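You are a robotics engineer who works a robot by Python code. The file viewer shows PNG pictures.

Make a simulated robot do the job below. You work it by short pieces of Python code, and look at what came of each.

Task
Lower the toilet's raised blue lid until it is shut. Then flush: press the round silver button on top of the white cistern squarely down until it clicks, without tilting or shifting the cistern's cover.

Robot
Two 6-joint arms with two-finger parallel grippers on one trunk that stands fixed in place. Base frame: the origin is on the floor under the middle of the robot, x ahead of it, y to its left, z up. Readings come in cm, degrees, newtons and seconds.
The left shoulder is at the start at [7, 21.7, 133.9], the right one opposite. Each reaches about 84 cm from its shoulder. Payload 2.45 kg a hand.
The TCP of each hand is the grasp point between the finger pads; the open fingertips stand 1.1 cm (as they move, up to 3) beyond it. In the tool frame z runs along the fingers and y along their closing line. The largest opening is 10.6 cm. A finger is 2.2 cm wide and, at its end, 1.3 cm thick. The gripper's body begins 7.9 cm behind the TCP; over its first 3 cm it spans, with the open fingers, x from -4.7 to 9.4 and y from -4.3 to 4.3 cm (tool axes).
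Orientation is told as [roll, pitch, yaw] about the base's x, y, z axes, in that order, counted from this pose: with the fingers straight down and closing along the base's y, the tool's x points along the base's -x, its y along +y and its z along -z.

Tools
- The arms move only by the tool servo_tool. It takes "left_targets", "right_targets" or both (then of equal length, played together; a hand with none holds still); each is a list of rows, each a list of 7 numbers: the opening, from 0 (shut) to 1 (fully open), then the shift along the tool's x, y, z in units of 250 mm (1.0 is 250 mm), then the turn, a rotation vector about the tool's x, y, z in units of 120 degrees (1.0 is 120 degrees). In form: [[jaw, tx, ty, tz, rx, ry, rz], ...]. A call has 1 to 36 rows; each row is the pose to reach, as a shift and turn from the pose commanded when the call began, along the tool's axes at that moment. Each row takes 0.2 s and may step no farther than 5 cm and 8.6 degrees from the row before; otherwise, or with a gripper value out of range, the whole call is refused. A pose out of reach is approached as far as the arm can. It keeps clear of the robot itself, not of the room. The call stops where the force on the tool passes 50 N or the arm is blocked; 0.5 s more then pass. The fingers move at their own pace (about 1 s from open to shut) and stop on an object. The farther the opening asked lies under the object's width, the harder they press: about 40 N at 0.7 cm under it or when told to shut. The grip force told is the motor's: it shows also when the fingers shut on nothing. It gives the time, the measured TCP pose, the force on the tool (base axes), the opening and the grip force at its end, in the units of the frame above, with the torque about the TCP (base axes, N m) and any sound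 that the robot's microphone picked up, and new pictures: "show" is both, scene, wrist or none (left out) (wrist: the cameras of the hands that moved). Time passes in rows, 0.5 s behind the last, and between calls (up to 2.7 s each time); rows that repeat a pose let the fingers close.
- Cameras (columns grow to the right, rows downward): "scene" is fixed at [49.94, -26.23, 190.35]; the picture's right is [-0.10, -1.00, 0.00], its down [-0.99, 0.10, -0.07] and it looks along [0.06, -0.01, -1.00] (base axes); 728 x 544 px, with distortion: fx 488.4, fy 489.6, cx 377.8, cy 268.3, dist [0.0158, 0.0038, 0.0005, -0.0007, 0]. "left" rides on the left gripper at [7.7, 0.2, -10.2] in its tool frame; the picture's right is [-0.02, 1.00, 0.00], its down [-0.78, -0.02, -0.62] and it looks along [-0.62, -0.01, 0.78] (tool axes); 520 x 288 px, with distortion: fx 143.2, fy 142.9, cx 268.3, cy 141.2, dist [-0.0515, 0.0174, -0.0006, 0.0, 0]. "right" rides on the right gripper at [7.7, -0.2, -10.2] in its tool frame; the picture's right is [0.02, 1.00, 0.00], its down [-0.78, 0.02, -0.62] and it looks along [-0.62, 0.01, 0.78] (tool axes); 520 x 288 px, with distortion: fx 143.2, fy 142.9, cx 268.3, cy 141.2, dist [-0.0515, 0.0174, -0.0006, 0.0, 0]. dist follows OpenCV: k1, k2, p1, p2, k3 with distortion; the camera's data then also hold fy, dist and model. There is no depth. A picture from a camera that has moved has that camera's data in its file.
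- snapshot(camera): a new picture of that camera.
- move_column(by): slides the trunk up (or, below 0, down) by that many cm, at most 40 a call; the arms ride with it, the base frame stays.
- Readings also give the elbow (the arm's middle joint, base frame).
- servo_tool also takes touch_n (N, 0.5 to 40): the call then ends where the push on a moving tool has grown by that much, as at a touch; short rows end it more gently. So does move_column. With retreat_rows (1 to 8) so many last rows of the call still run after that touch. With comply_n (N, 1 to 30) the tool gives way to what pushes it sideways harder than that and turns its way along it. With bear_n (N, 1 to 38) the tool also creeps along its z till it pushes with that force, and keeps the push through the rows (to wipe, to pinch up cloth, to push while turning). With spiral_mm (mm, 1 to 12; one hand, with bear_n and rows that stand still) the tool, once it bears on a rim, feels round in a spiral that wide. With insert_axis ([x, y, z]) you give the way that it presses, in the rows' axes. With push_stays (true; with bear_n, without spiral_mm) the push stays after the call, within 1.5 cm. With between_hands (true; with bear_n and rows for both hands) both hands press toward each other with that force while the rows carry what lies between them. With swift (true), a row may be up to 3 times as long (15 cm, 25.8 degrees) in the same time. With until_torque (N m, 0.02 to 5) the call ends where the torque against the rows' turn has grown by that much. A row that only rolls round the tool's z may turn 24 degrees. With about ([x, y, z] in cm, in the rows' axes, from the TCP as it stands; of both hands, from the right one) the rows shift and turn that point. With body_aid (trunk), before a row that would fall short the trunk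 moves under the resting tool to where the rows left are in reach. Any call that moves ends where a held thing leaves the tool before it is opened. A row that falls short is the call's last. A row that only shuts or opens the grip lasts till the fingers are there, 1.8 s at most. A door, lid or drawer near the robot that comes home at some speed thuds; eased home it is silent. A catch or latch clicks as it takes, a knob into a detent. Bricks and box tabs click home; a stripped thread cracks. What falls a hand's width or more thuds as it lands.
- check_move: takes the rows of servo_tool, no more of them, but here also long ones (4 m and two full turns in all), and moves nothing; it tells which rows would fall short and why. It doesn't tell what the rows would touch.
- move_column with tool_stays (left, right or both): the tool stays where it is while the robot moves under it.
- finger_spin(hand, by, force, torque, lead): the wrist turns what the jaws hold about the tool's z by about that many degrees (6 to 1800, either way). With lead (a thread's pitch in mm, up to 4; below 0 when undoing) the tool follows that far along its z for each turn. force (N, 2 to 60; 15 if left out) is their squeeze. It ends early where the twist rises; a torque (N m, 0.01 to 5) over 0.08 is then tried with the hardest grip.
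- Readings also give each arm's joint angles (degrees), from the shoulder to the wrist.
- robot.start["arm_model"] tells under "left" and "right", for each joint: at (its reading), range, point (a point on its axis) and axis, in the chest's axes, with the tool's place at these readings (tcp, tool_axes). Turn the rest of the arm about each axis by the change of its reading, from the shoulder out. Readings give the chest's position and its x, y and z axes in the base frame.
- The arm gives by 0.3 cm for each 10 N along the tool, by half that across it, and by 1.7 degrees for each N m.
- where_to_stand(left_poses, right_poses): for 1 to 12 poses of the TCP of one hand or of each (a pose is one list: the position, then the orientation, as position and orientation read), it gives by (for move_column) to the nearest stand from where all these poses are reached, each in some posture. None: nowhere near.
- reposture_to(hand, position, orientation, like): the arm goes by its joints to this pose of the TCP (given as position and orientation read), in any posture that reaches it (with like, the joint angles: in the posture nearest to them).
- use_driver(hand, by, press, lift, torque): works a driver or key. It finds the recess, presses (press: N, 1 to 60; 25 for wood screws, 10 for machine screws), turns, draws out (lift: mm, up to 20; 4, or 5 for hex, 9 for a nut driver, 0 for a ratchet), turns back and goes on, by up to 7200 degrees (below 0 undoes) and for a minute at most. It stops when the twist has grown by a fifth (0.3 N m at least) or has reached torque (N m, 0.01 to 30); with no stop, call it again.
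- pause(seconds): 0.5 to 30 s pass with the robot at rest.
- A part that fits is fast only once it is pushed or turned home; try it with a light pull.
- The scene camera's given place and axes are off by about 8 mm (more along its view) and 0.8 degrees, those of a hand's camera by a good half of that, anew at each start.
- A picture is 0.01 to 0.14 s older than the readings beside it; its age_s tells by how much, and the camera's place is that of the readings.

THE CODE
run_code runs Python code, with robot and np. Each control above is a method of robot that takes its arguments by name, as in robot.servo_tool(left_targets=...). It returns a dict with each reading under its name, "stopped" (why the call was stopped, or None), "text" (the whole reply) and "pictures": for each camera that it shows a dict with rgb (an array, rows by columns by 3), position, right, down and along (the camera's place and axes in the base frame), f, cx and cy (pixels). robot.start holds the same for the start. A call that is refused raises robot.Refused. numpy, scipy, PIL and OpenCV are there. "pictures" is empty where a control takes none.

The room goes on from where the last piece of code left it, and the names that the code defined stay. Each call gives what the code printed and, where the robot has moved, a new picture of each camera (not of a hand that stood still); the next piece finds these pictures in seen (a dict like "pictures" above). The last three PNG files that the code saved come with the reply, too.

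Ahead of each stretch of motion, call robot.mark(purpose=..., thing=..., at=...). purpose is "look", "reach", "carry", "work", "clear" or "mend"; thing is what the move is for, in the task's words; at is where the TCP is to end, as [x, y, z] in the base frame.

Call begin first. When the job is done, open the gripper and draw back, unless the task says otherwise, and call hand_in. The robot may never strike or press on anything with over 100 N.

Request:
begin()

```text
The code runs in /workdir/runs/start0.
t: 0.0
left_position: [64.08, 21.7, 108.97]
left_orientation: [-0.1, 0.0, 0.0]
left_force: [-0.7, -0.8, 0.2]
left_torque: [0.01, 0.0, 0.0]
left_grip_width: 10.61
left_grip_force: 0.1
left_joint angles: [55.8, 0.0, 0.0, 59.9, 0.0, -115.6, 0.0]
left_elbow: [33.24, 21.88, 119.81]
right_position: [64.07, -21.72, 102.57]
right_orientation: [0.0, 0.2, 0.1]
right_force: [-0.5, -0.1, 0.4]
right_torque: [-0.04, -0.03, 0.03]
right_grip_width: 10.58
right_grip_force: 0.1
right_joint angles: [51.1, 0.0, 0.0, 56.8, 0.0, -107.7, 0.0]
right_elbow: [32.37, -21.4, 117.55]
trunk travel left (down, up): [-81.2, 12.8]
chest position: [0.65, 0.02, 133.87]
chest axes: [[1.0, 0.0, -0.0042], [0.0, 1.0, 0.0], [0.0042, 0.0, 1.0]]
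at 0 s; pictures: scene, right, left
```

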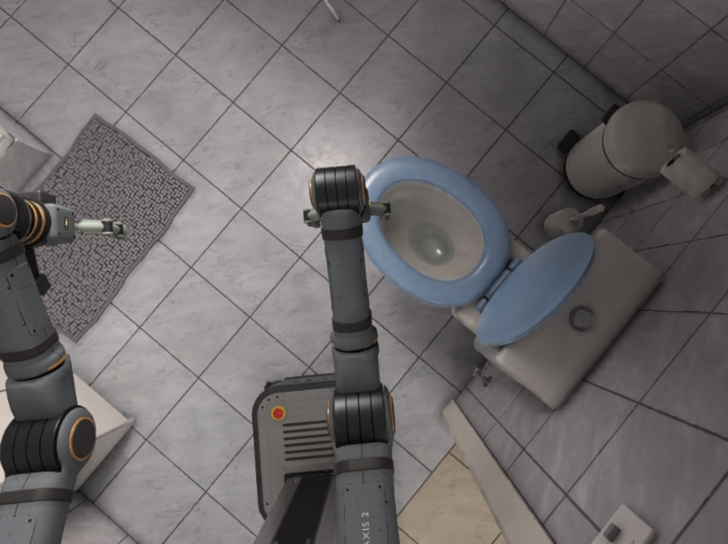

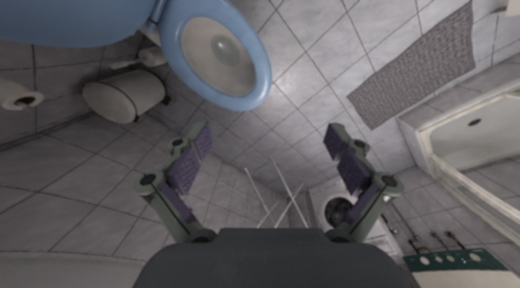

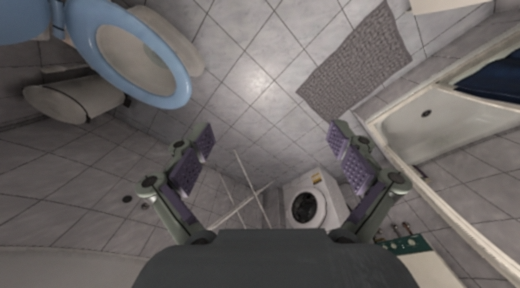

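```python
import cv2, json
from PIL import Image
S=robot.start
print(S.keys())
print(json.dumps(S['arm_model'],default=str))
P0=S['pictures']
for k,v in P0.items():
    print(k,{a:(b if a!='rgb' else b.shape) for a,b in v.items()})
def save(img,name,box=None,s=3,gamma=1.0):
    if box: img=img[box[1]:box[3],box[0]:box[2]]
    im=cv2.resize(img,None,fx=s,fy=s,interpolation=cv2.INTER_CUBIC)
    if gamma!=1: im=(255*(im/255.)**gamma).astype(np.uint8)
    Image.fromarray(im).save(name)
save(P0['scene']['rgb'],'a.png',(440,190,690,430),4,0.7)
save(P0['right']['rgb'],'b.png',(0,0,300,150),4,0.7)
save(P0['left']['rgb'],'c.png',(0,0,300,150),4,0.7)
```

```text
dict_keys(['stopped', 'text', 't', 'left_position', 'left_orientation', 'left_force', 'left_torque', 'left_grip_width', 'left_grip_force', 'left_joint angles', 'left_elbow', 'right_position', 'right_orientation', 'right_force', 'right_torque', 'right_grip_width', 'right_grip_force', 'right_joint angles', 'right_elbow', 'trunk travel left (down, up)', 'chest position', 'chest axes', 'pictures', 'arm_model'])
{"left": {"at": [55.8, 0.01, 0.0, 59.94, 0.01, -115.57, 0.01], "range": [[-66.0, 170.0], [-23.0, 147.0], [0.0, 0.0], [2.0, 144.0], [-164.0, 164.0], [-115.0, 55.0], [-172.0, 172.0]], "point": [[6.44, 14.77, 0.07], [6.44, 21.67, 0.07], [13.84, 21.67, -4.91], [32.77, 21.67, -14.1], [43.34, 21.68, -12.23], [63.05, 21.68, -2.63], [63.09, 21.68, -8.13]], "axis": [[0.0, -1.0, 0.0], [0.5585, 0.0, 0.8295], [0.0, 0.0, 0.0], [0.0001, -1.0, 0.0], [-0.8989, -0.0001, -0.4382], [0.0, -1.0, 0.0001], [-0.0073, 0.0001, 1.0]], "slides": [false, false, false, false, false, false, false], "tcp": [63.21, 21.68, -24.33], "tool_axes": [[-1.0, -0.0001, -0.0073], [-0.0001, 1.0, -0.0001], [0.0073, -0.0001, -1.0]]}, "right": {"at": [51.07, 0.0, 0.0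, 56.8, 0.0, -107.69, 0.0], "range": [[-66.0, 170.0], [-23.0, 147.0], [0.0, 0.0], [2.0, 144.0], [-164.0, 164.0], [-115.0, 55.0], [-172.0, 172.0]], "point": [[6.44, -14.76, 0.07], [6.44, -21.66, 0.07], [13.41, -21.66, -5.51], [31.52, -21.67, -16.22], [42.24, -21.67, -15.82], [63.08, -21.67, -9.01], [63.12, -21.67, -14.51]], "axis": [[0.0, -1.0, 0.0], [-0.6251, 0.0, -0.7806], [0.0, 0.0, 0.0], [0.0, -1.0, 0.0], [0.9504, 0.0, 0.3109], [0.0, -1.0, 0.0001], [0.0074, -0.0001, -1.0]], "slides": [false, false, false, false, false, false, false], "tcp": [63.24, -21.67, -30.71], "tool_axes": [[-1.0, 0.0, -0.0074], [0.0, 1.0, -0.0001], [0.0074, -0.0001, -1.0]]}}
scene {'position': array([ 49.94, -26.23, 190.35]), 'right': array([-0.0962, -0.9954,  0.    ]), 'down': array([-0.9933,  0.096 , -0.065 ]), 'along': array([ 0.0647, -0.0063, -0.9979]), 'f': 488.4, 'cx': 377.8, 'cy': 268.3, 'fy': 489.6, 'dist': array([ 0.0158,  0.0038,  0.0005, -0.0007,  0.    ]), 'model': 'radial', 'age_s': 0.059, 'rgb': (544, 728, 3)}
right {'position': array([ 56.23, -21.95, 112.69]), 'right': array([-2.340e-02,  9.998e-01,  7.000e-04]), 'down': array([0.7845, 0.018 , 0.6199]), 'along': array([ 0.6197,  0.015 , -0.7847]), 'f': 143.2, 'cx': 268.3, 'cy': 141.2, 'fy': 142.9, 'dist': array([-0.0515,  0.0174, -0.0006,  0.    ,  0.    ]), 'model': 'radial', 'age_s': 0.03, 'rgb': (288, 520, 3)}
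left {'position': array([ 56.45,  21.96, 118.98]), 'right': array([2.080e-02, 9.998e-01, 2.000e-04]), 'down': array([ 0.7837, -0.0164,  0.6208]), 'along': array([ 0.6207, -0.0127, -0.7839]), 'f': 143.2, 'cx': 268.3, 'cy': 141.2, 'fy': 142.9, 'dist': array([-0.0515,  0.0174, -0.0006,  0.    ,  0.    ]), 'model': 'radial', 'age_s': 0.039, 'rgb': (288, 520, 3)}
at 0 s; pictures: a.png, b.png, c.png
```

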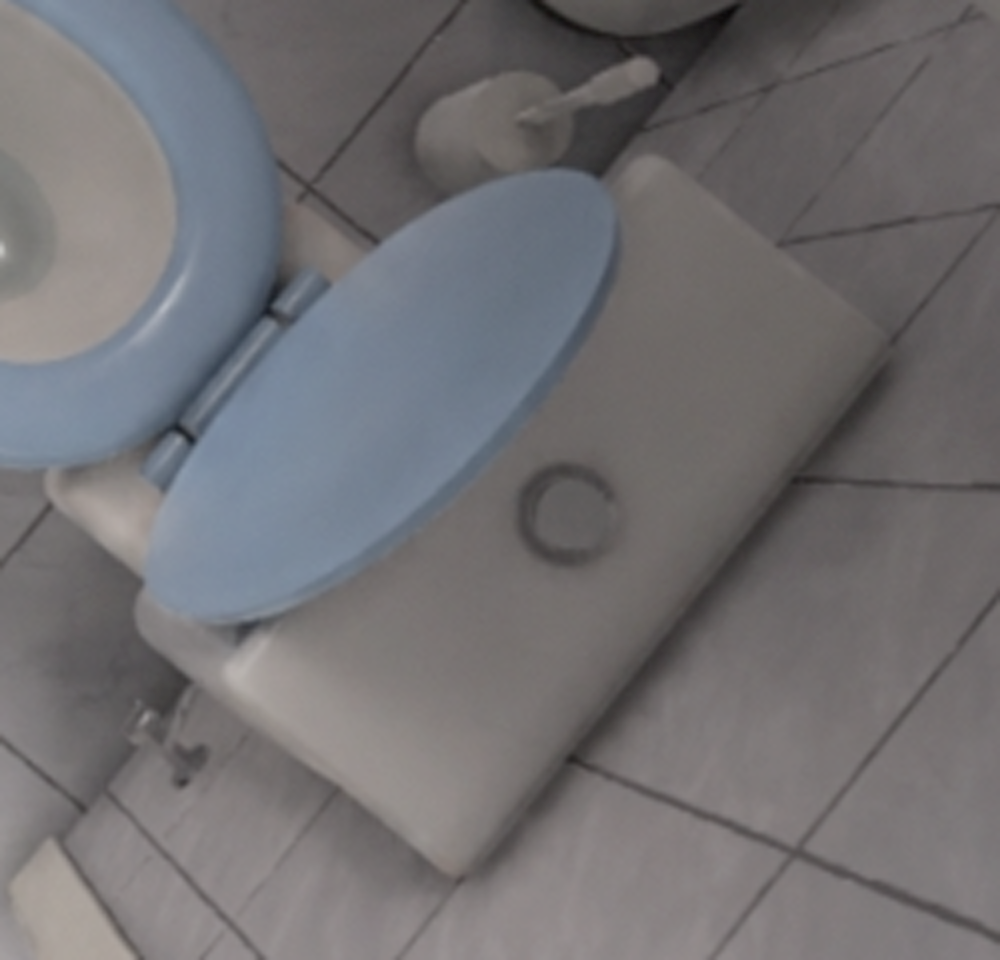

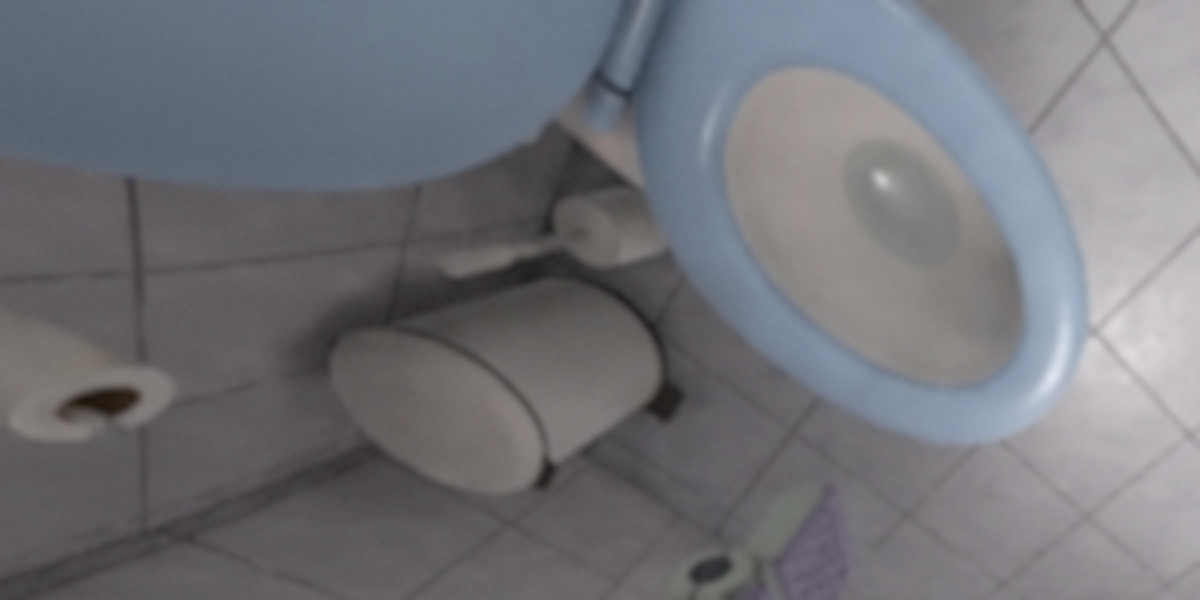

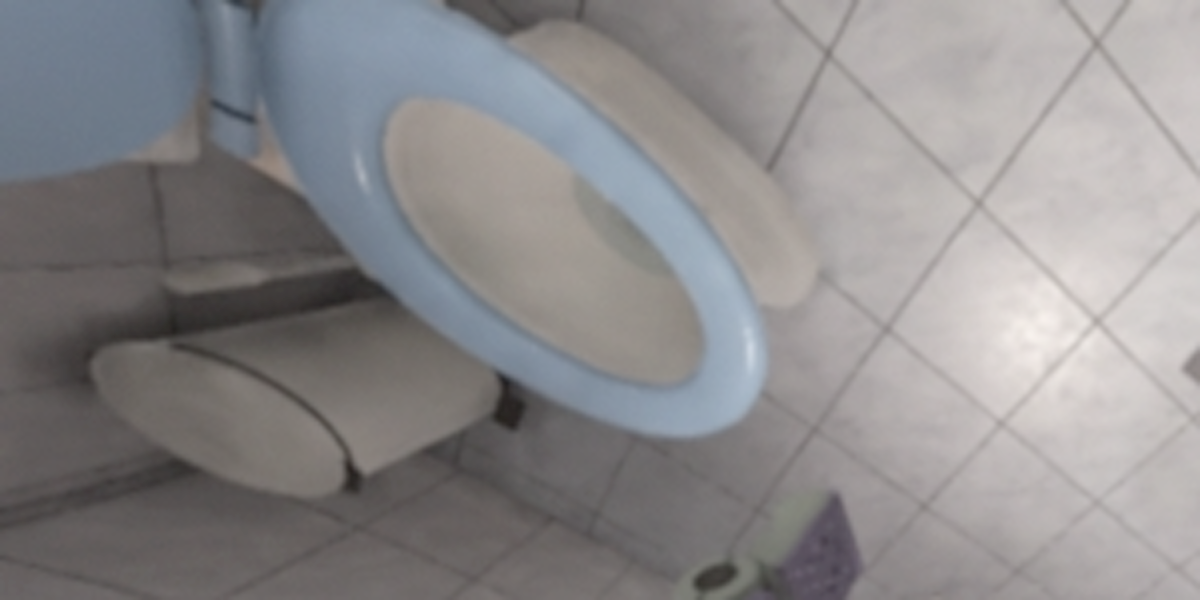

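```python
from scipy.spatial.transform import Rotation as Rot
from scipy.optimize import least_squares
np.set_printoptions(precision=2,suppress=True,linewidth=150)
def Kof(c): return np.array([[c['f'],0,c['cx']],[0,c.get('fy',c['f']),c['cy']],[0,0,1.]])
def Rof(c): return np.array([c['right'],c['down'],c['along']])
def ray(c,u,v):
    p=cv2.undistortPointsIter(np.array([[[u,v]]],float),Kof(c),np.array(c['dist'],float),None,None,(3,100,1e-9))[0,0]
    d=Rof(c).T@np.array([p[0],p[1],1]); return np.array(c['position'],float),d/np.linalg.norm(d)
def proj(c,P):
    P=np.atleast_2d(np.array(P,float)); q=(P-c['position'])@Rof(c).T
    return cv2.projectPoints(q,np.zeros(3),np.zeros(3),Kof(c),np.array(c['dist'],float))[0][:,0]
def atz(c,u,v,z):
    o,d=ray(c,u,v); return o+d*(z-o[2])/d[2]
def tri(obs):
    A=np.zeros((3,3));b=np.zeros(3)
    for c,u,v in obs:
        o,d=ray(c,u,v);M=np.eye(3)-np.outer(d,d);A+=M;b+=M@o
    p=np.linalg.solve(A,b)
    return p,[proj(c,p)[0]-[u,v] for c,u,v in obs]
sc,rc,lc=P0['scene'],P0['right'],P0['left']
def z4(x,y,ox=0,oy=0,s=4): return ox+(x+.5)/s-.5, oy+(y+.5)/s-.5
print('ring far',tri([(sc,*z4(281,317,440,190)),(rc,*z4(613,88)),(lc,*z4(232,112))]))
print('hinge far end',tri([(sc,*z4(316,276,440,190)),(rc,*z4(598,125)),(lc,*z4(236,152))]))
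print('brush tip',tri([(sc,*z4(648,68,440,190)),(rc,*z4(445,265)),(lc,*z4(172,283))]))
for z in (42,44,46): print(z,atz(sc,*z4(281,317,440,190),z),atz(sc,*z4(185,434,440,190),z))
for z in (75,80,85,90):
    print(z,'button',atz(sc,*z4(572,516,440,190),z),[atz(sc,*z4(x,y,440,190),z) for x,y in [(650,152),(893,340),(458,880),(222,675)]])
save(P0['scene']['rgb'],'a.png',(340,130,620,370),4,0.7)
save(P0['scene']['rgb'],'b.png',None,2,0.7)
```

```text
ring far (array([ 54.62, -66.91,  42.07]), [array([-0.33,  3.02]), array([0.06, 2.05]), array([0.91, 0.97])])
hinge far end (array([ 57.59, -69.93,  42.  ]), [array([-0.37,  2.62]), array([-0.03,  2.22]), array([0.53, 0.22])])
brush tip (array([  71.9 , -100.58,   34.92]), [array([0.42, 2.76]), array([0.79, 1.36]), array([0.57, 0.62])])
42 [ 55.53 -67.14  42.  ] [ 47.42 -58.9   42.  ]
44 [ 55.45 -66.59  44.  ] [ 47.45 -58.46  44.  ]
46 [ 55.37 -66.04  46.  ] [ 47.49 -58.02  46.  ]
75 button [ 41.06 -73.65  75.  ] [array([ 61.91, -80.89,  75.  ]), array([ 49.5 , -93.62,  75.  ]), array([ 20.94, -64.47,  75.  ]), array([ 33.85, -52.22,  75.  ])]
80 button [ 41.45 -71.59  80.  ] [array([ 61.39, -78.52,  80.  ]), array([ 49.52, -90.7 ,  80.  ]), array([ 22.19, -62.81,  80.  ]), array([ 34.55, -51.09,  80.  ])]
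85 button [ 41.83 -69.54  85.  ] [array([ 60.87, -76.15,  85.  ]), array([ 49.54, -87.77,  85.  ]), array([ 23.45, -61.16,  85.  ]), array([ 35.25, -49.97,  85.  ])]
90 button [ 42.22 -67.48  90.  ] [array([ 60.36, -73.78,  90.  ]), array([ 49.56, -84.85,  90.  ]), array([ 24.71, -59.5 ,  90.  ]), array([ 35.94, -48.84,  90.  ])]
at 0 s; pictures: a.png, b.png
```

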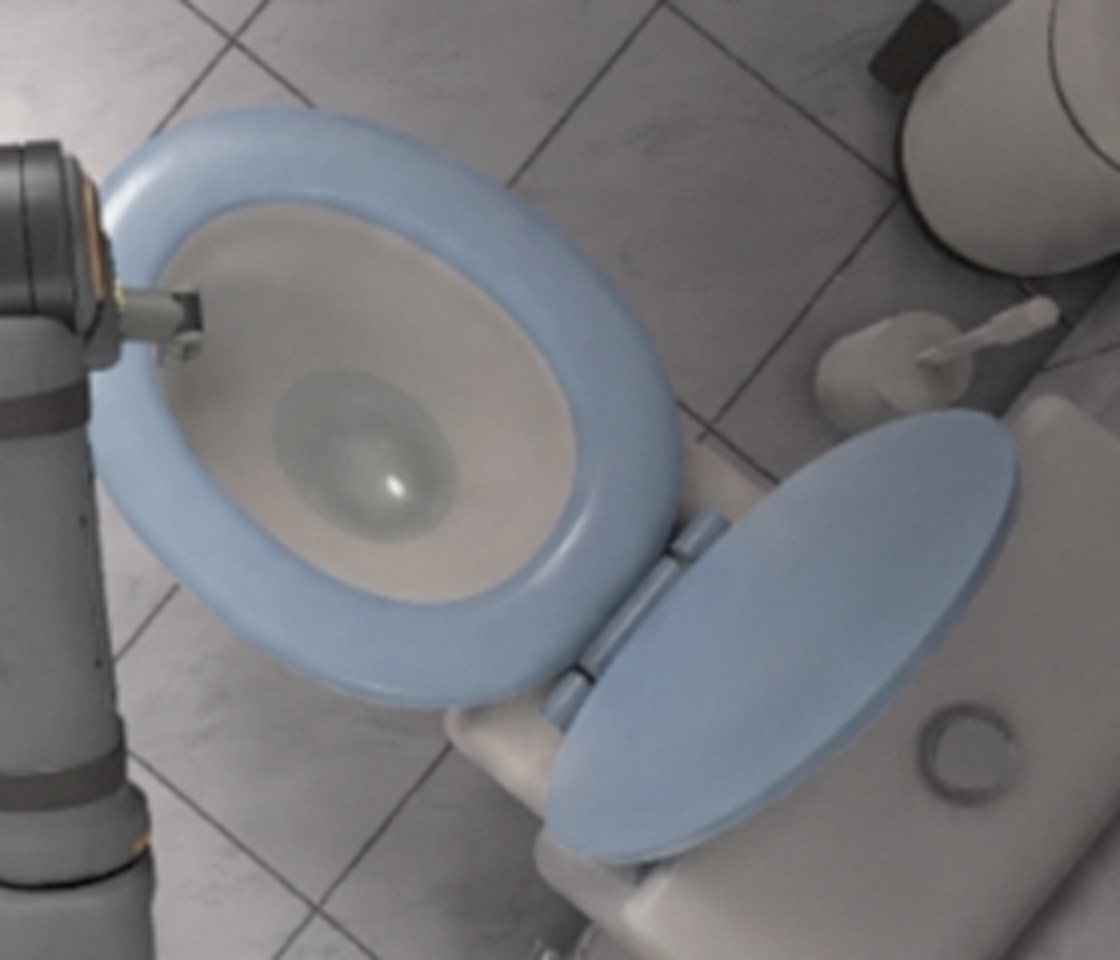

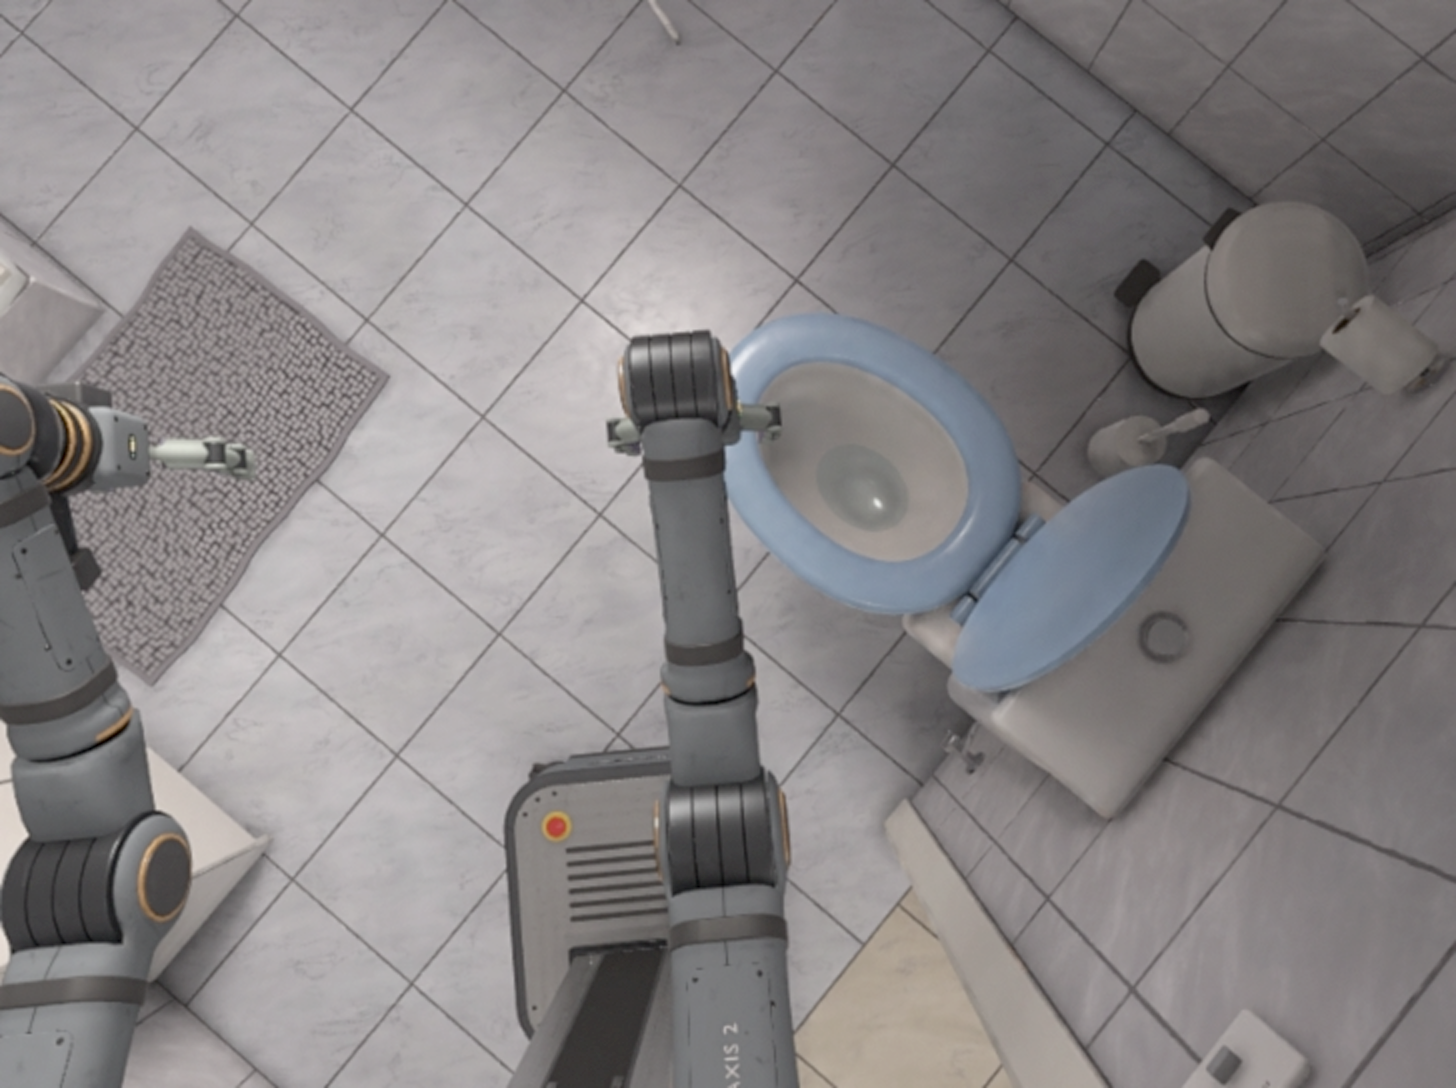

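```python
def ortho(c,z,x0,x1,y0,y1,s=4):
    xs=np.arange(x1,x0,-1/s); ys=np.arange(y1,y0,-1/s)
    X,Y=np.meshgrid(xs,ys,indexing='ij')
    P=np.stack([X.ravel(),Y.ravel(),np.full(X.size,z)],1)
    uv=fproj(c,P).reshape(X.shape+(2,)).astype(np.float32)
    return cv2.remap(c['rgb'],uv[...,0],uv[...,1],cv2.INTER_CUBIC)
def fproj(c,P):
    q=(np.atleast_2d(P)-c['position'])@Rof(c).T
    bad=q[:,2]<0.5
    x=q[:,0]/q[:,2];y=q[:,1]/q[:,2];k1,k2,p1,p2,k3=c['dist'];r2=x*x+y*y
    f=1+k1*r2+k2*r2*r2
    xd=x*f+2*p1*x*y+p2*(r2+2*x*x); yd=y*f+p1*(r2+2*y*y)+2*p2*x*y
    uv=np.stack([c['f']*xd+c['cx'],c['fy']*yd+c['cy']],1); uv[bad]=-1000
    return np.clip(uv,-3000,3000)
for n,c in zip('abc',(sc,rc,lc)):
    save(ortho(c,0,0,200,-130,110,4),n+'.png',None,1,0.8)
```

```text
at 0 s; pictures: a.png, b.png, c.png
```

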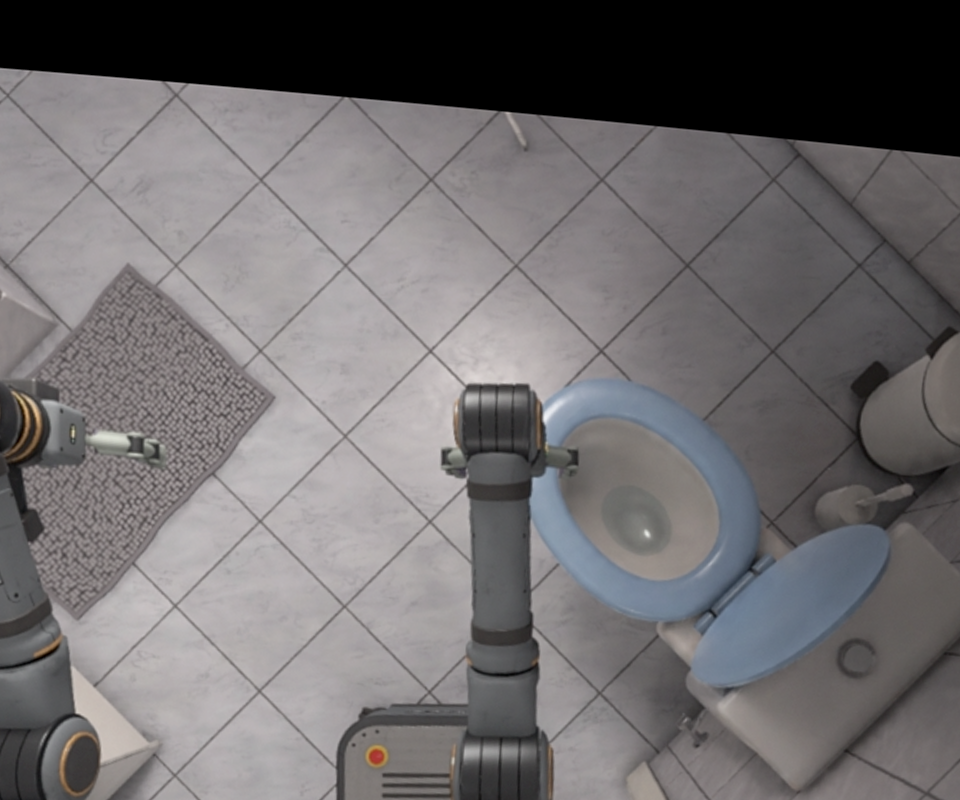

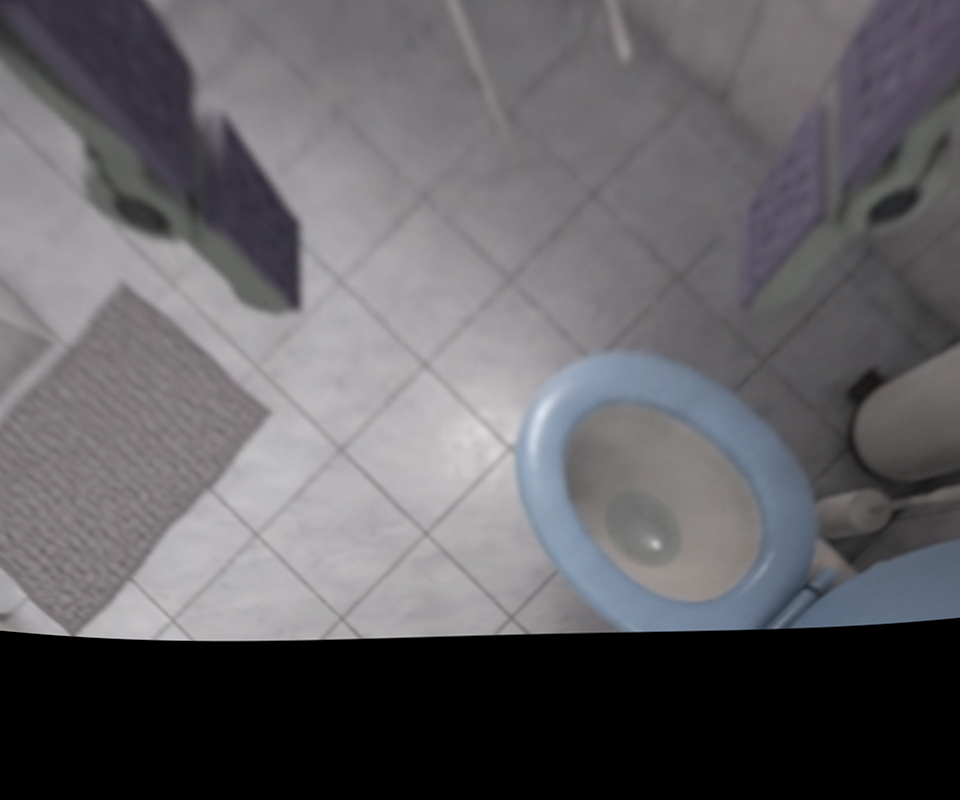

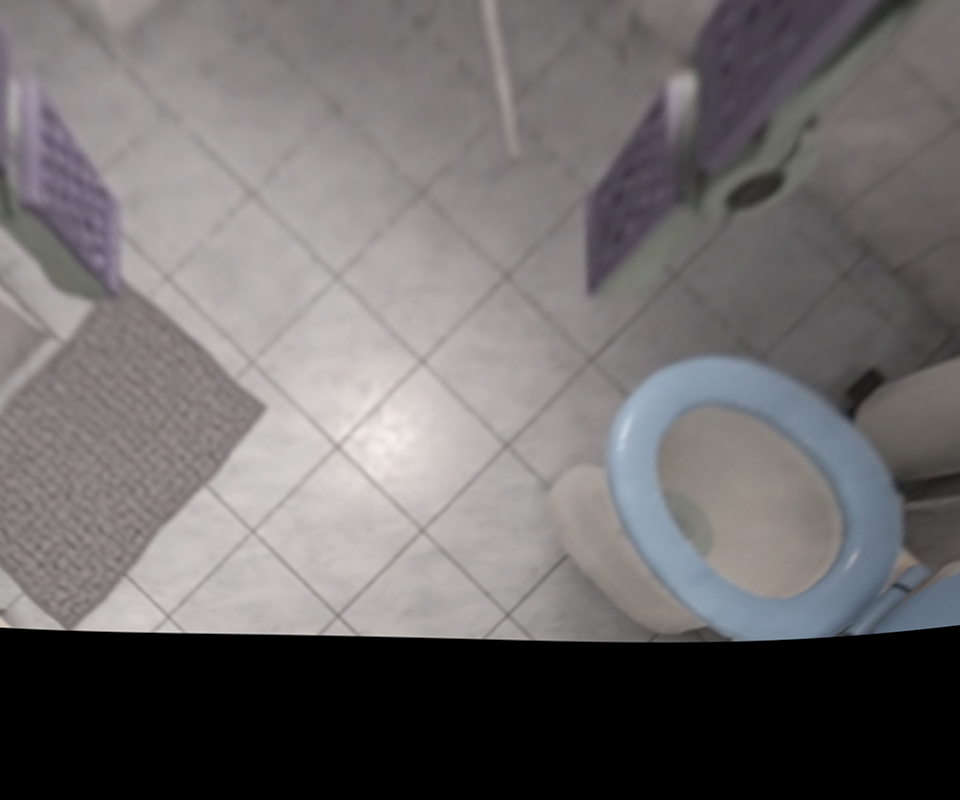

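```python
from scipy.ndimage import map_coordinates, gaussian_filter
def adj(c,d):
    c2=dict(c); R=Rof(c); U,_,Vt=np.linalg.svd(R); R=U@Vt
    R2=Rot.from_rotvec(np.radians(d[3:6])).as_matrix()@R
    c2['position']=c['position']+R.T@d[:3]; c2['right'],c2['down'],c2['along']=R2
    return c2
def gridpts(c,org,ang=45,pitch=30,w=3.0,ok=None):
    g=gaussian_filter(c['rgb'].astype(float).mean(2),0.6); H,W=g.shape
    a=np.radians(ang); E=np.array([[np.cos(a),np.sin(a),0],[-np.sin(a),np.cos(a),0]])
    out=[]
    for ax in (0,1):
        for i in range(-6,7):
            for t in np.arange(-180,180,3.):
                if abs((t+15)%30-15)<4: continue
                p=np.array([*org,0])+E[ax]*i*pitch+E[1-ax]*t
                if not ok(p): continue
                uv=fproj(c,np.array([p,p+E[1-ax]]))
                if not(6<uv[0,0]<W-6 and 6<uv[0,1]<H-6): continue
                d=uv[1]-uv[0]; d/=np.linalg.norm(d); n=np.array([-d[1],d[0]])
                s=np.arange(-w-2.5,w+2.51,0.1)
                pr=np.mean([map_coordinates(g,[uv[0,1]+s*n[1]+k*d[1],uv[0,0]+s*n[0]+k*d[0]],order=3,prefilter=False) for k in(-1.5,0,1.5)],0)
                j=25+np.argmin(pr[25:-25])
                l,r=pr[j-25]-pr[j],pr[j+25]-pr[j]
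                if 25<j<len(s)-26 and min(l,r)>4 and max(l,r)<2*min(l,r): out.append([ax,i,*(uv[0]+s[j]*n)])
    return np.array(out)
okf=lambda p: (p[0]+p[1]>-35) and (p[0]-p[1]<235) and p[1]<110 and 0<p[0]<175
G=[gridpts(sc,(200-352/4,110-430/4),ok=okf,pitch=30.1),gridpts(rc,(200-365/4,110-425/4),ok=okf,pitch=29.8,w=2),gridpts(lc,(200-360/4,110-422/4),ok=okf,w=2)]
print([len(g) for g in G])
def rays(c,uv):
    p=cv2.undistortPointsIter(np.array(uv,float).reshape(-1,1,2),Kof(c),np.array(c['dist'],float),None,None,(3,100,1e-9))[:,0]
    d=np.c_[p,np.ones(len(p))]@Rof(c); return d/np.linalg.norm(d,axis=1)[:,None]
def gridres(c,g,gp):
    d=rays(c,g[:,2:]); o=c['position']; t=-o[2]/d[:,2]; P=o+d*t[:,None]
    a=np.radians(gp[2]); E=np.array([[np.cos(a),np.sin(a)],[-np.sin(a),np.cos(a)]])
    q=(P[:,:2]-gp[:2])@E.T
    return (q[np.arange(len(g)),g[:,0].astype(int)]-g[:,1]*gp[3])/(t/c['f'])
def res(x):
    r=[gridres(adj(c,x[4+6*k:10+6*k]),G[k],x[:4])/0.4 for k,c in enumerate((sc,rc,lc))]
    r+= [x[4:10]/[.5,.5,.8,.5,.5,.5],x[10:16]/.3,x[16:22]/.3]
    return np.concatenate(r)
sol=least_squares(res,np.r_[110,4,45,30,np.zeros(18)],loss='soft_l1')
X=sol.x;print(X[:4],X[4:].reshape(3,6),np.median(abs(sol.fun))*.4)
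sc2,rc2,lc2=[adj(c,X[4+6*k:10+6*k]) for k,c in enumerate((sc,rc,lc))]
print('ring far',tri([(sc2,*z4(281,317,440,190)),(rc2,*z4(613,88)),(lc2,*z4(232,112))]))
print('hinge far end',tri([(sc2,*z4(316,276,440,190)),(rc2,*z4(598,125)),(lc2,*z4(236,152))]))
print('brush tip',tri([(sc2,*z4(648,68,440,190)),(rc2,*z4(445,265)),(lc2,*z4(172,283))]))
# blue masks
def blue(c):
    im=c['rgb'].astype(float); return gaussian_filter((im[...,2]-im[...,0])/(im.sum(2)+20),0.5)
for n,c in zip('abc',(sc2,rc2,lc2)):
    save(ortho(c,42,30,100,-90,-15,12),n+'.png',None,1,0.8)
```

```text
[371, 171, 177]
[110.01   4.36  45.18  30.  ] [[ 0.28  1.    1.04  0.3   0.54  0.38]
 [ 0.31  0.35  0.09  0.25 -0.01 -0.26]
 [-0.18  0.03 -0.15  0.12  0.   -0.01]] 0.08320952994396227
ring far (array([ 54.36, -64.94,  44.01]), [array([-0.11, -0.9 ]), array([-0.38, -0.58]), array([-0.09, -0.35])])
hinge far end (array([ 57.25, -67.79,  44.07]), [array([-0.26, -1.22]), array([-0.42, -0.17]), array([-0.54, -1.01])])
brush tip (array([ 71.11, -96.96,  37.76]), [array([ 0.16, -0.32]), array([0.44, 0.02]), array([-0.62, -0.25])])
at 0 s; pictures: a.png, b.png, c.png
```

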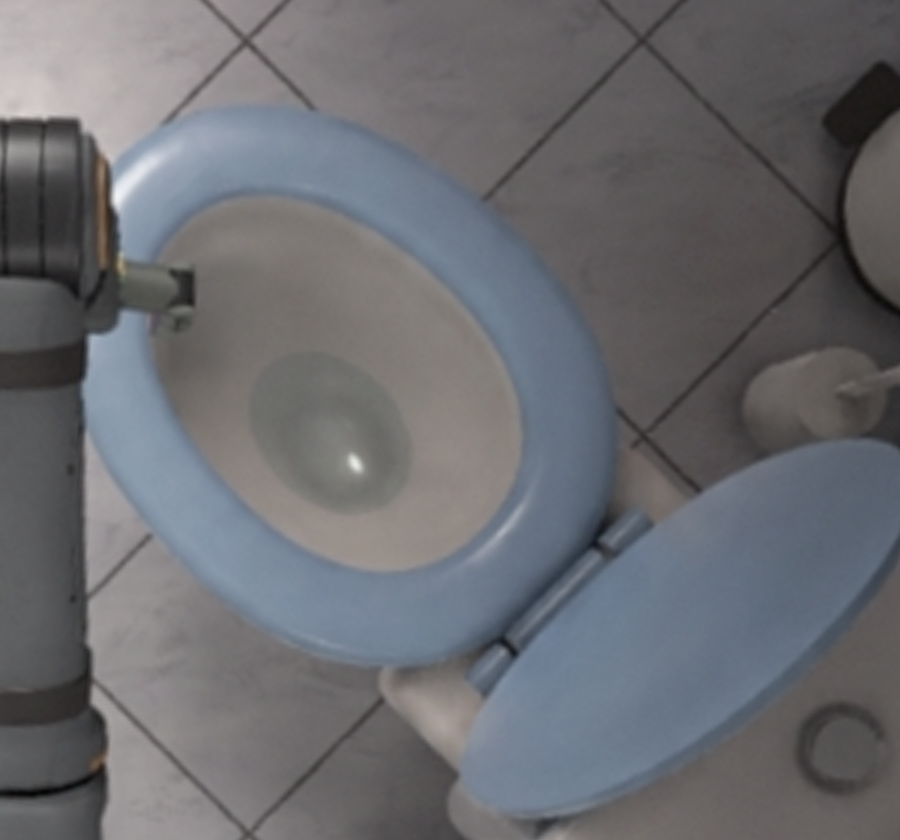

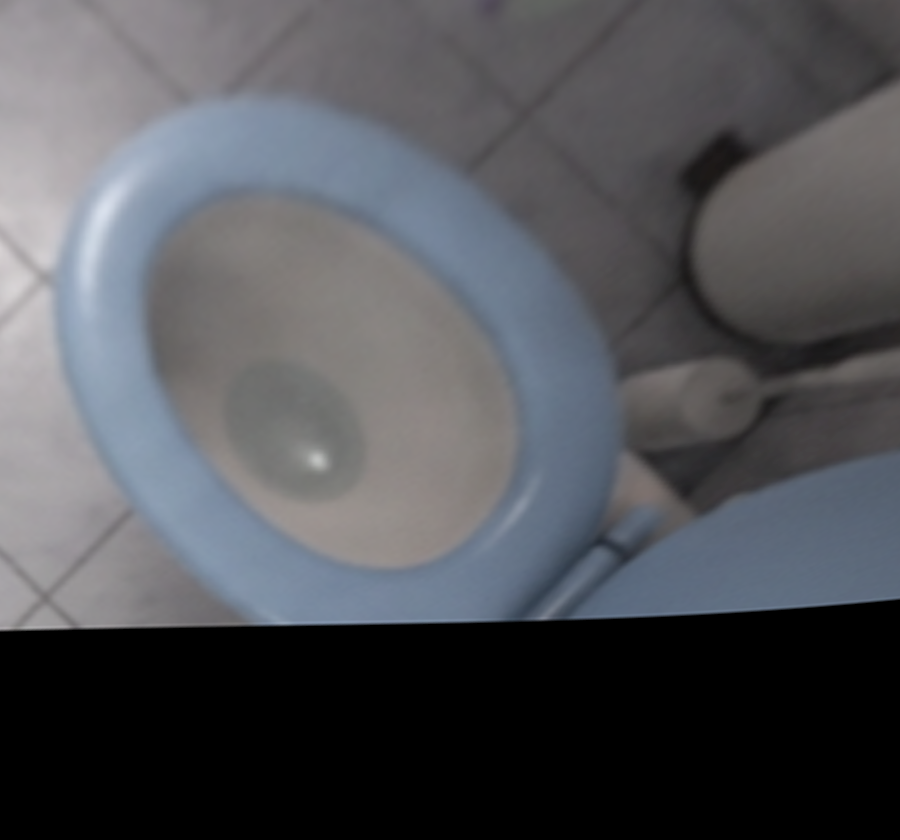

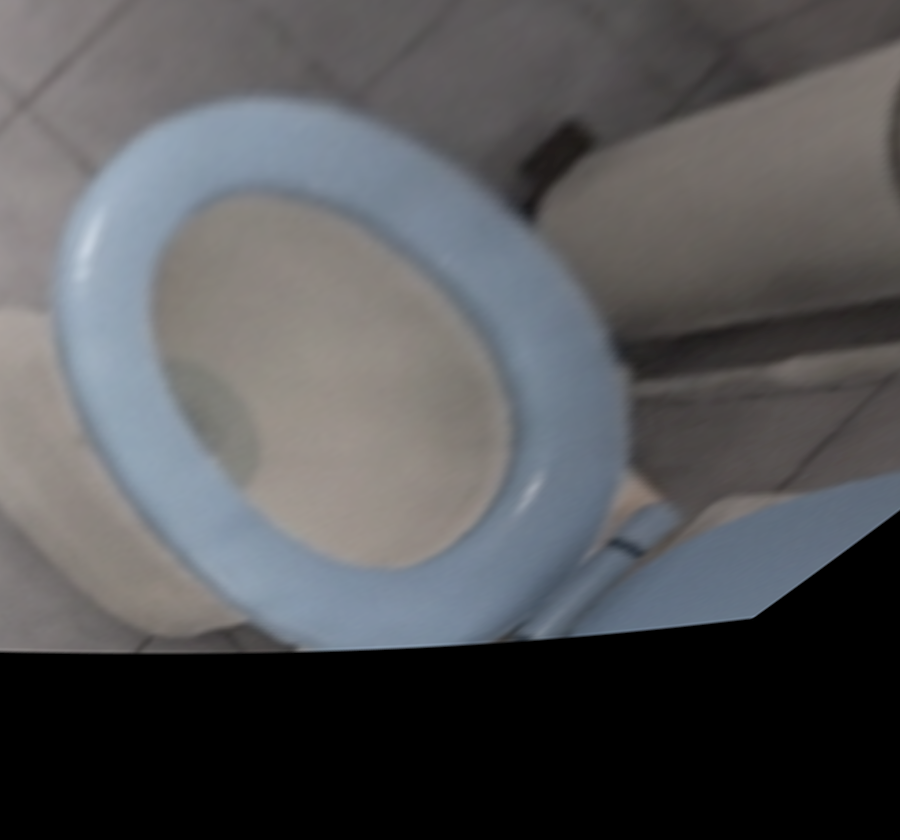

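```python
h1=atz(sc2,*z4(281,317,440,190),44);h2=atz(sc2,*z4(185,434,440,190),44)
print(h1,h2)
a=np.radians(45.18); F=np.array([np.cos(a),np.sin(a),0]); Sd=np.array([-np.sin(a),np.cos(a),0]); U=np.array([0,0,1.])
O=(h1+h2)/2; O[2]=0; RT=np.array([F,Sd,U]).T
toT=lambda p:(np.array(p)-O)@RT
toB=lambda q:O+np.array(q)@RT.T
print(O,'shoulder',toT([7,-21.7,133.9]),'scene cam',toT(sc2['position']),'tcp',toT(S['right_position']))
def edges(c,th=0.045):
    b=blue(c); bb=cv2.resize(b,None,fx=4,fy=4,interpolation=cv2.INTER_CUBIC)
    cs,_=cv2.findContours((bb>th).astype(np.uint8),cv2.RETR_LIST,cv2.CHAIN_APPROX_NONE)
    return [(k[:,0]+.5)/4-.5 for k in cs if len(k)>300]
try:
    import matplotlib; matplotlib.use('Agg'); import matplotlib.pyplot as plt; print('mpl')
except Exception as e: print(e)
def onplane(c,uv,p0,n):
    d=rays(c,uv); o=c['position']; return o+d*(((p0-o)@n)/(d@n))[:,None]
def canvas(x0,x1,y0,y1,s=15,step=5):
    im=np.full((int((y1-y0)*s),int((x1-x0)*s),3),255,np.uint8)
    m=lambda x,y:(int((x-x0)*s),int((y1-y)*s))
    for x in range(int(np.ceil(x0/step))*step,int(x1)+1,step):
        cv2.line(im,m(x,y0),m(x,y1),(220,220,220));cv2.putText(im,str(x),(m(x,y0)[0],im.shape[0]-4),0,.4,(0,0,0))
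    for y in range(int(np.ceil(y0/step))*step,int(y1)+1,step):
        cv2.line(im,m(x0,y),m(x1,y),(220,220,220));cv2.putText(im,str(y),(2,m(x0,y)[1]),0,.4,(0,0,0))
    return im,m
cols=[(255,0,0),(0,160,0),(0,0,255),(200,0,200),(0,170,170)]
im,m=canvas(-25,25,-8,56,14)
for c,col in zip((sc2,rc2,lc2),cols):
    for e in edges(c):
        for q in toT(onplane(c,e,np.array([0,0,42.5]),U)): cv2.circle(im,m(q[1],q[0]),1,col)
Image.fromarray(im).save('a.png')
for nm,th in (('b',95),('c',100)):
    im,m=canvas(-25,25,-8,56,14)
    t=np.radians(th); r=F*np.cos(t)+U*np.sin(t); n=np.cross(r,Sd); p0=O+U*43.5
    for c,col in zip((sc2,rc2,lc2),cols):
        for e in edges(c):
            for q in onplane(c,e,p0,n)-p0:
                if abs(q).max()<100: cv2.circle(im,m(q@Sd,q@r),1,col)
    Image.fromarray(im).save(nm+'.png')
for z in (75,80,85,90):
    print(z,'button',toT(atz(sc2,*z4(572,516,440,190),z)),[toT(atz(sc2,*z4(x,y,440,190),z)) for x,y in [(650,152),(893,340),(458,880),(222,675)]])
print('wall foot',toT(atz(sc2,*z4(108,792,440,190),0)),toT(atz(sc2,*z4(640,130,440,190),0)))
```

```text
[ 54.09 -64.94  44.  ] [ 46.12 -56.98  44.  ]
[ 50.11 -60.96   0.  ] shoulder [ -2.54  58.25 133.9 ] scene cam [ 23.71  25.15 189.25] tcp [ 37.68  17.75 102.57]
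No module named 'matplotlib'
75 button [-15.05  -0.8   75.  ] [array([ -5.43, -20.3 ,  75.  ]), array([-22.92, -20.56,  75.  ]), array([-22.84,  19.61,  75.  ]), array([-5.27, 19.22, 75.  ])]
80 button [-13.35   0.34  80.  ] [array([ -4.15, -18.31,  80.  ]), array([-20.88, -18.56,  80.  ]), array([-20.8 ,  19.85,  80.  ]), array([-4.  , 19.48, 80.  ])]
85 button [-11.66   1.47  85.  ] [array([ -2.88, -16.32,  85.  ]), array([-18.84, -16.56,  85.  ]), array([-18.77,  20.1 ,  85.  ]), array([-2.73, 19.74, 85.  ])]
90 button [-9.96  2.61 90.  ] [array([ -1.6 , -14.33,  90.  ]), array([-16.8 , -14.56,  90.  ]), array([-16.73,  20.34,  90.  ]), array([-1.46, 20.  , 90.  ])]
wall foot [-22.87  30.85   0.  ] [-22.49 -51.2    0.  ]
at 0 s; pictures: a.png, b.png, c.png
```

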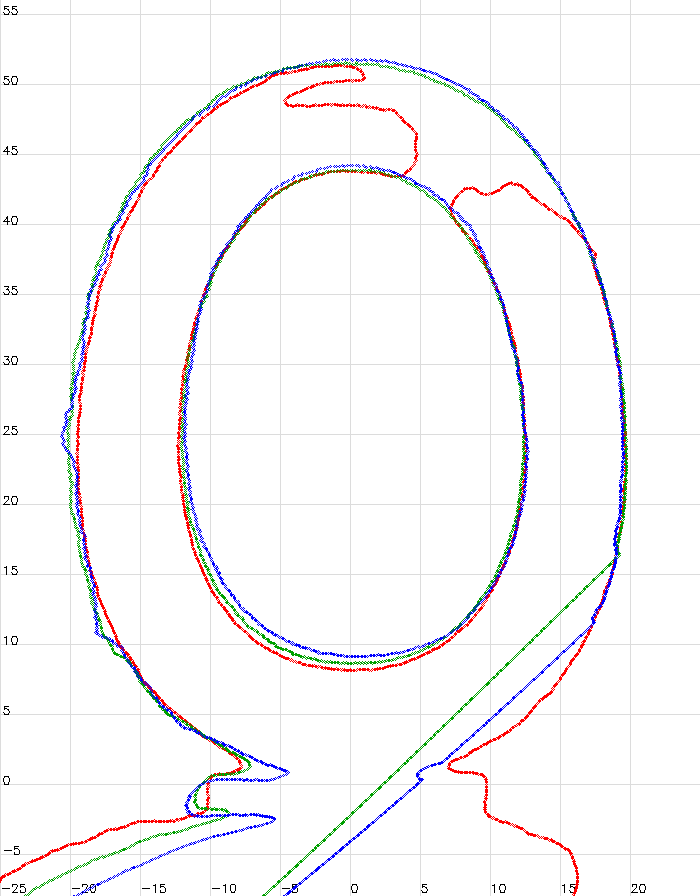

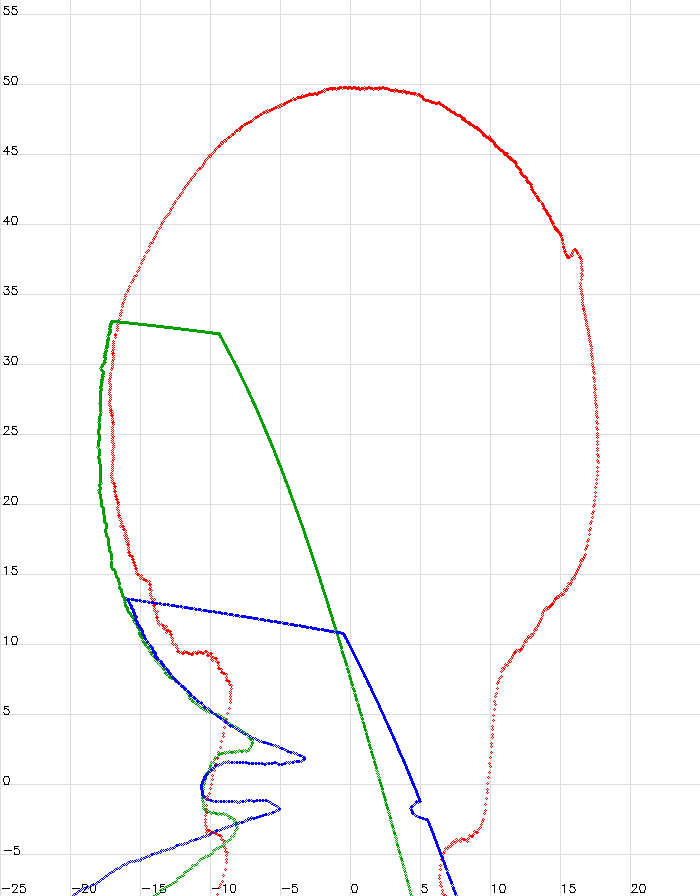

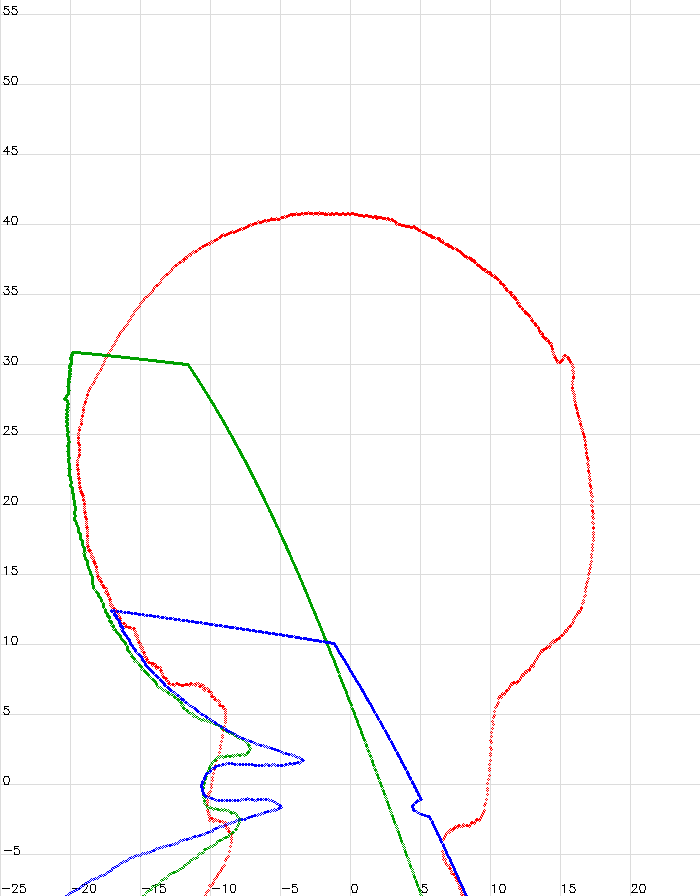

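```python
AM=S['arm_model']['right']; Q0=np.array(AM['at']); PT=np.array(AM['point']); AX=np.array(AM['axis']); RG=np.array(AM['range'])
CH=np.array(S['chest position']); CA=np.array(S['chest axes']).T
def rv(v):
    return cv2.Rodrigues(np.array(v,float))[0]
def fk(q,h):
    R=np.eye(3);t=np.zeros(3);pts=[]
    for i in range(7):
        pts.append(R@PT[i]+t)
        if i==2: continue
        Ri=rv(AX[i]/np.linalg.norm(AX[i])*np.radians(q[i]-Q0[i]))
        t=t+R@(PT[i]-Ri@PT[i]);R=R@Ri
    c=np.array([CH[0],CH[1],h])
    return CA@(R@np.array(AM['tcp'])+t)+c, CA@R@np.array(AM['tool_axes']).T, np.array(pts)@CA.T+c
R00=np.diag([-1.,1,-1])
def o2R(o): return Rot.from_euler('xyz',o,degrees=True).as_matrix()@R00
def R2o(R): return Rot.from_matrix(R@R00.T).as_euler('xyz',degrees=True)
print(fk(S['right_joint angles'],CH[2])[:2],o2R(S['right_orientation']))
idx=[0,1,3,4,5,6]
def ik(p,R,h,q0):
    def f(x):
        q=np.zeros(7);q[idx]=x;a,b,_=fk(q,h)
        return np.r_[a-p,20*cv2.Rodrigues(b@R.T)[0].ravel()]
    x0=np.clip(np.array(q0,float)[idx],RG[idx,0]+.01,RG[idx,1]-.01)
    s=least_squares(f,x0,bounds=(RG[idx,0],RG[idx,1]),max_nfev=40)
    q=np.zeros(7);q[idx]=s.x;return q,np.linalg.norm(s.fun)
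HZ=43.2
def lidpose(th,r,s,phi,n=0,roll=0):
    t=np.radians(th); rad=F*np.cos(t)+U*np.sin(t); nor=-F*np.sin(t)+U*np.cos(t)
    p=O+U*HZ+rad*r+Sd*s+nor*n
    ph=np.radians(phi); z=-(Sd*np.cos(ph)+rad*np.sin(ph)); y=-nor; x=np.cross(y,z)
    return p,np.array([x,y,z]).T@rv([np.radians(roll),0,0])
for h in (75,85,95):
    print('h',h); q=np.array(S['right_joint angles'])
    for th in (94,80,65,50,35,20,4):
        phi=np.interp(th,[0,94],[0,45])
        q,e=ik(*lidpose(th,42,12,phi),h,q); pts=fk(q,h)[2]
        print(th,round(phi),q.round(),round(e,2),'elbow',toT(pts[3]).round(),'wrist',toT(pts[5]).round())
W0=toB([-22.6,0,0])
print('switch',toT(onplane(sc2,[[623,505],[654,532],[612,531]],W0,F)))
print('door frame foot',[toT(atz(sc2,u,v,0)) for u,v in [(452,399),(442,412),(455,443),(398,512)]], toT(onplane(sc2,[[545,543],[500,543]],W0+F*1.5,F)))
```

```text
(array([ 63.77, -21.65, 102.92]), array([[-1., -0.,  0.],
       [ 0.,  1., -0.],
       [-0., -0., -1.]])) [[-1. -0. -0.]
 [-0.  1. -0.]
 [ 0.  0. -1.]]
h 75
94 45 [  50.   90.    0.  108.   67. -112.   48.] 1.22 elbow [-22.  36.  77.] wrist [ -3.  27. 102.]
80 38 [  47.   70.    0.  122.   39. -115.   40.] 3.7 elbow [-16.  32.  70.] wrist [ 5. 30. 95.]
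65 31 [  56.    5.    0.  109.  -49. -111.  -14.] 0.0 elbow [14. 38. 61.] wrist [22. 31. 91.]
50 24 [ 46. -13.   0. 100. -69. -88. -14.] 0.0 elbow [19. 47. 57.] wrist [33. 32. 82.]
35 17 [ 38. -20.   0.  86. -83. -72.  -8.] 0.0 elbow [19. 52. 55.] wrist [40. 33. 71.]
20 10 [ 34. -20.   0.  70. -95. -63.   1.] 0.0 elbow [17. 53. 53.] wrist [43. 33. 59.]
4 2 [  33.  -16.    0.   49. -108.  -57.   12.] 0.0 elbow [16. 51. 53.] wrist [43. 34. 46.]
h 85
94 45 [  35.   90.    0.  111.   64. -109.   57.] 5.81 elbow [-22.  36.  87.] wrist [  2.  24. 104.]
80 38 [  32.   69.    0.  126.   34. -115.   49.] 0.54 elbow [-16.  33.  78.] wrist [ 9. 29. 98.]
65 31 [  38.    6.    0.  116.  -46. -105.   -5.] 0.0 elbow [10. 41. 64.] wrist [22. 31. 91.]
50 24 [ 32. -14.   0. 101. -70. -81.  -4.] 0.0 elbow [15. 50. 62.] wrist [33. 32. 82.]
35 17 [ 30. -18.   0.  81. -87. -68.   6.] 0.0 elbow [16. 53. 62.] wrist [40. 33. 71.]
20 10 [  33.  -17.    0.   54. -101.  -63.   20.] 0.0 elbow [16. 51. 63.] wrist [43. 33. 59.]
4 2 [  46.  -13.    0.   11. -116.  -63.   39.] 1.47 elbow [18. 47. 67.] wrist [41. 34. 48.]
h 95
94 45 [  15.   90.    0.  116.   57. -102.   70.] 8.57 elbow [-22.  35.  96.] wrist [  7.  22. 103.]
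80 38 [  5.  90.   0. 129.  41. -95.  75.] 0.4 elbow [-21.  35.  95.] wrist [10. 29. 98.]
65 31 [ 22.   6.   0. 117. -44. -96.   7.] 0.0 elbow [ 5. 46. 69.] wrist [22. 31. 91.]
50 24 [ 22. -13.   0.  96. -71. -74.   9.] 0.0 elbow [12. 53. 69.] wrist [33. 32. 82.]
35 17 [ 27. -15.   0.  68. -91. -66.  24.] 0.0 elbow [14. 53. 71.] wrist [40. 33. 71.]
20 10 [  48.  -13.    0.   11. -108.  -69.   50.] 0.57 elbow [19. 46. 78.] wrist [42. 34. 59.]
4 2 [  40.  -11.    0.   11. -118.  -55.   45.] 6.14 elbow [16. 47. 75.] wrist [37. 35. 53.]
switch [[-22.6   25.83 115.04]
 [-22.6   25.86 123.14]
 [-22.6   29.65 116.63]]
door frame foot [array([-21.28,  37.72,   0.  ]), array([-21.43,  43.92,   0.  ]), array([-32.46,  49.67,   0.  ]), array([-31.95,  82.92,   0.  ])] [[-21.1   38.49 108.1 ]
 [-21.1   45.59  96.86]]
at 0 s; pictures: none, as the robot has not moved
```

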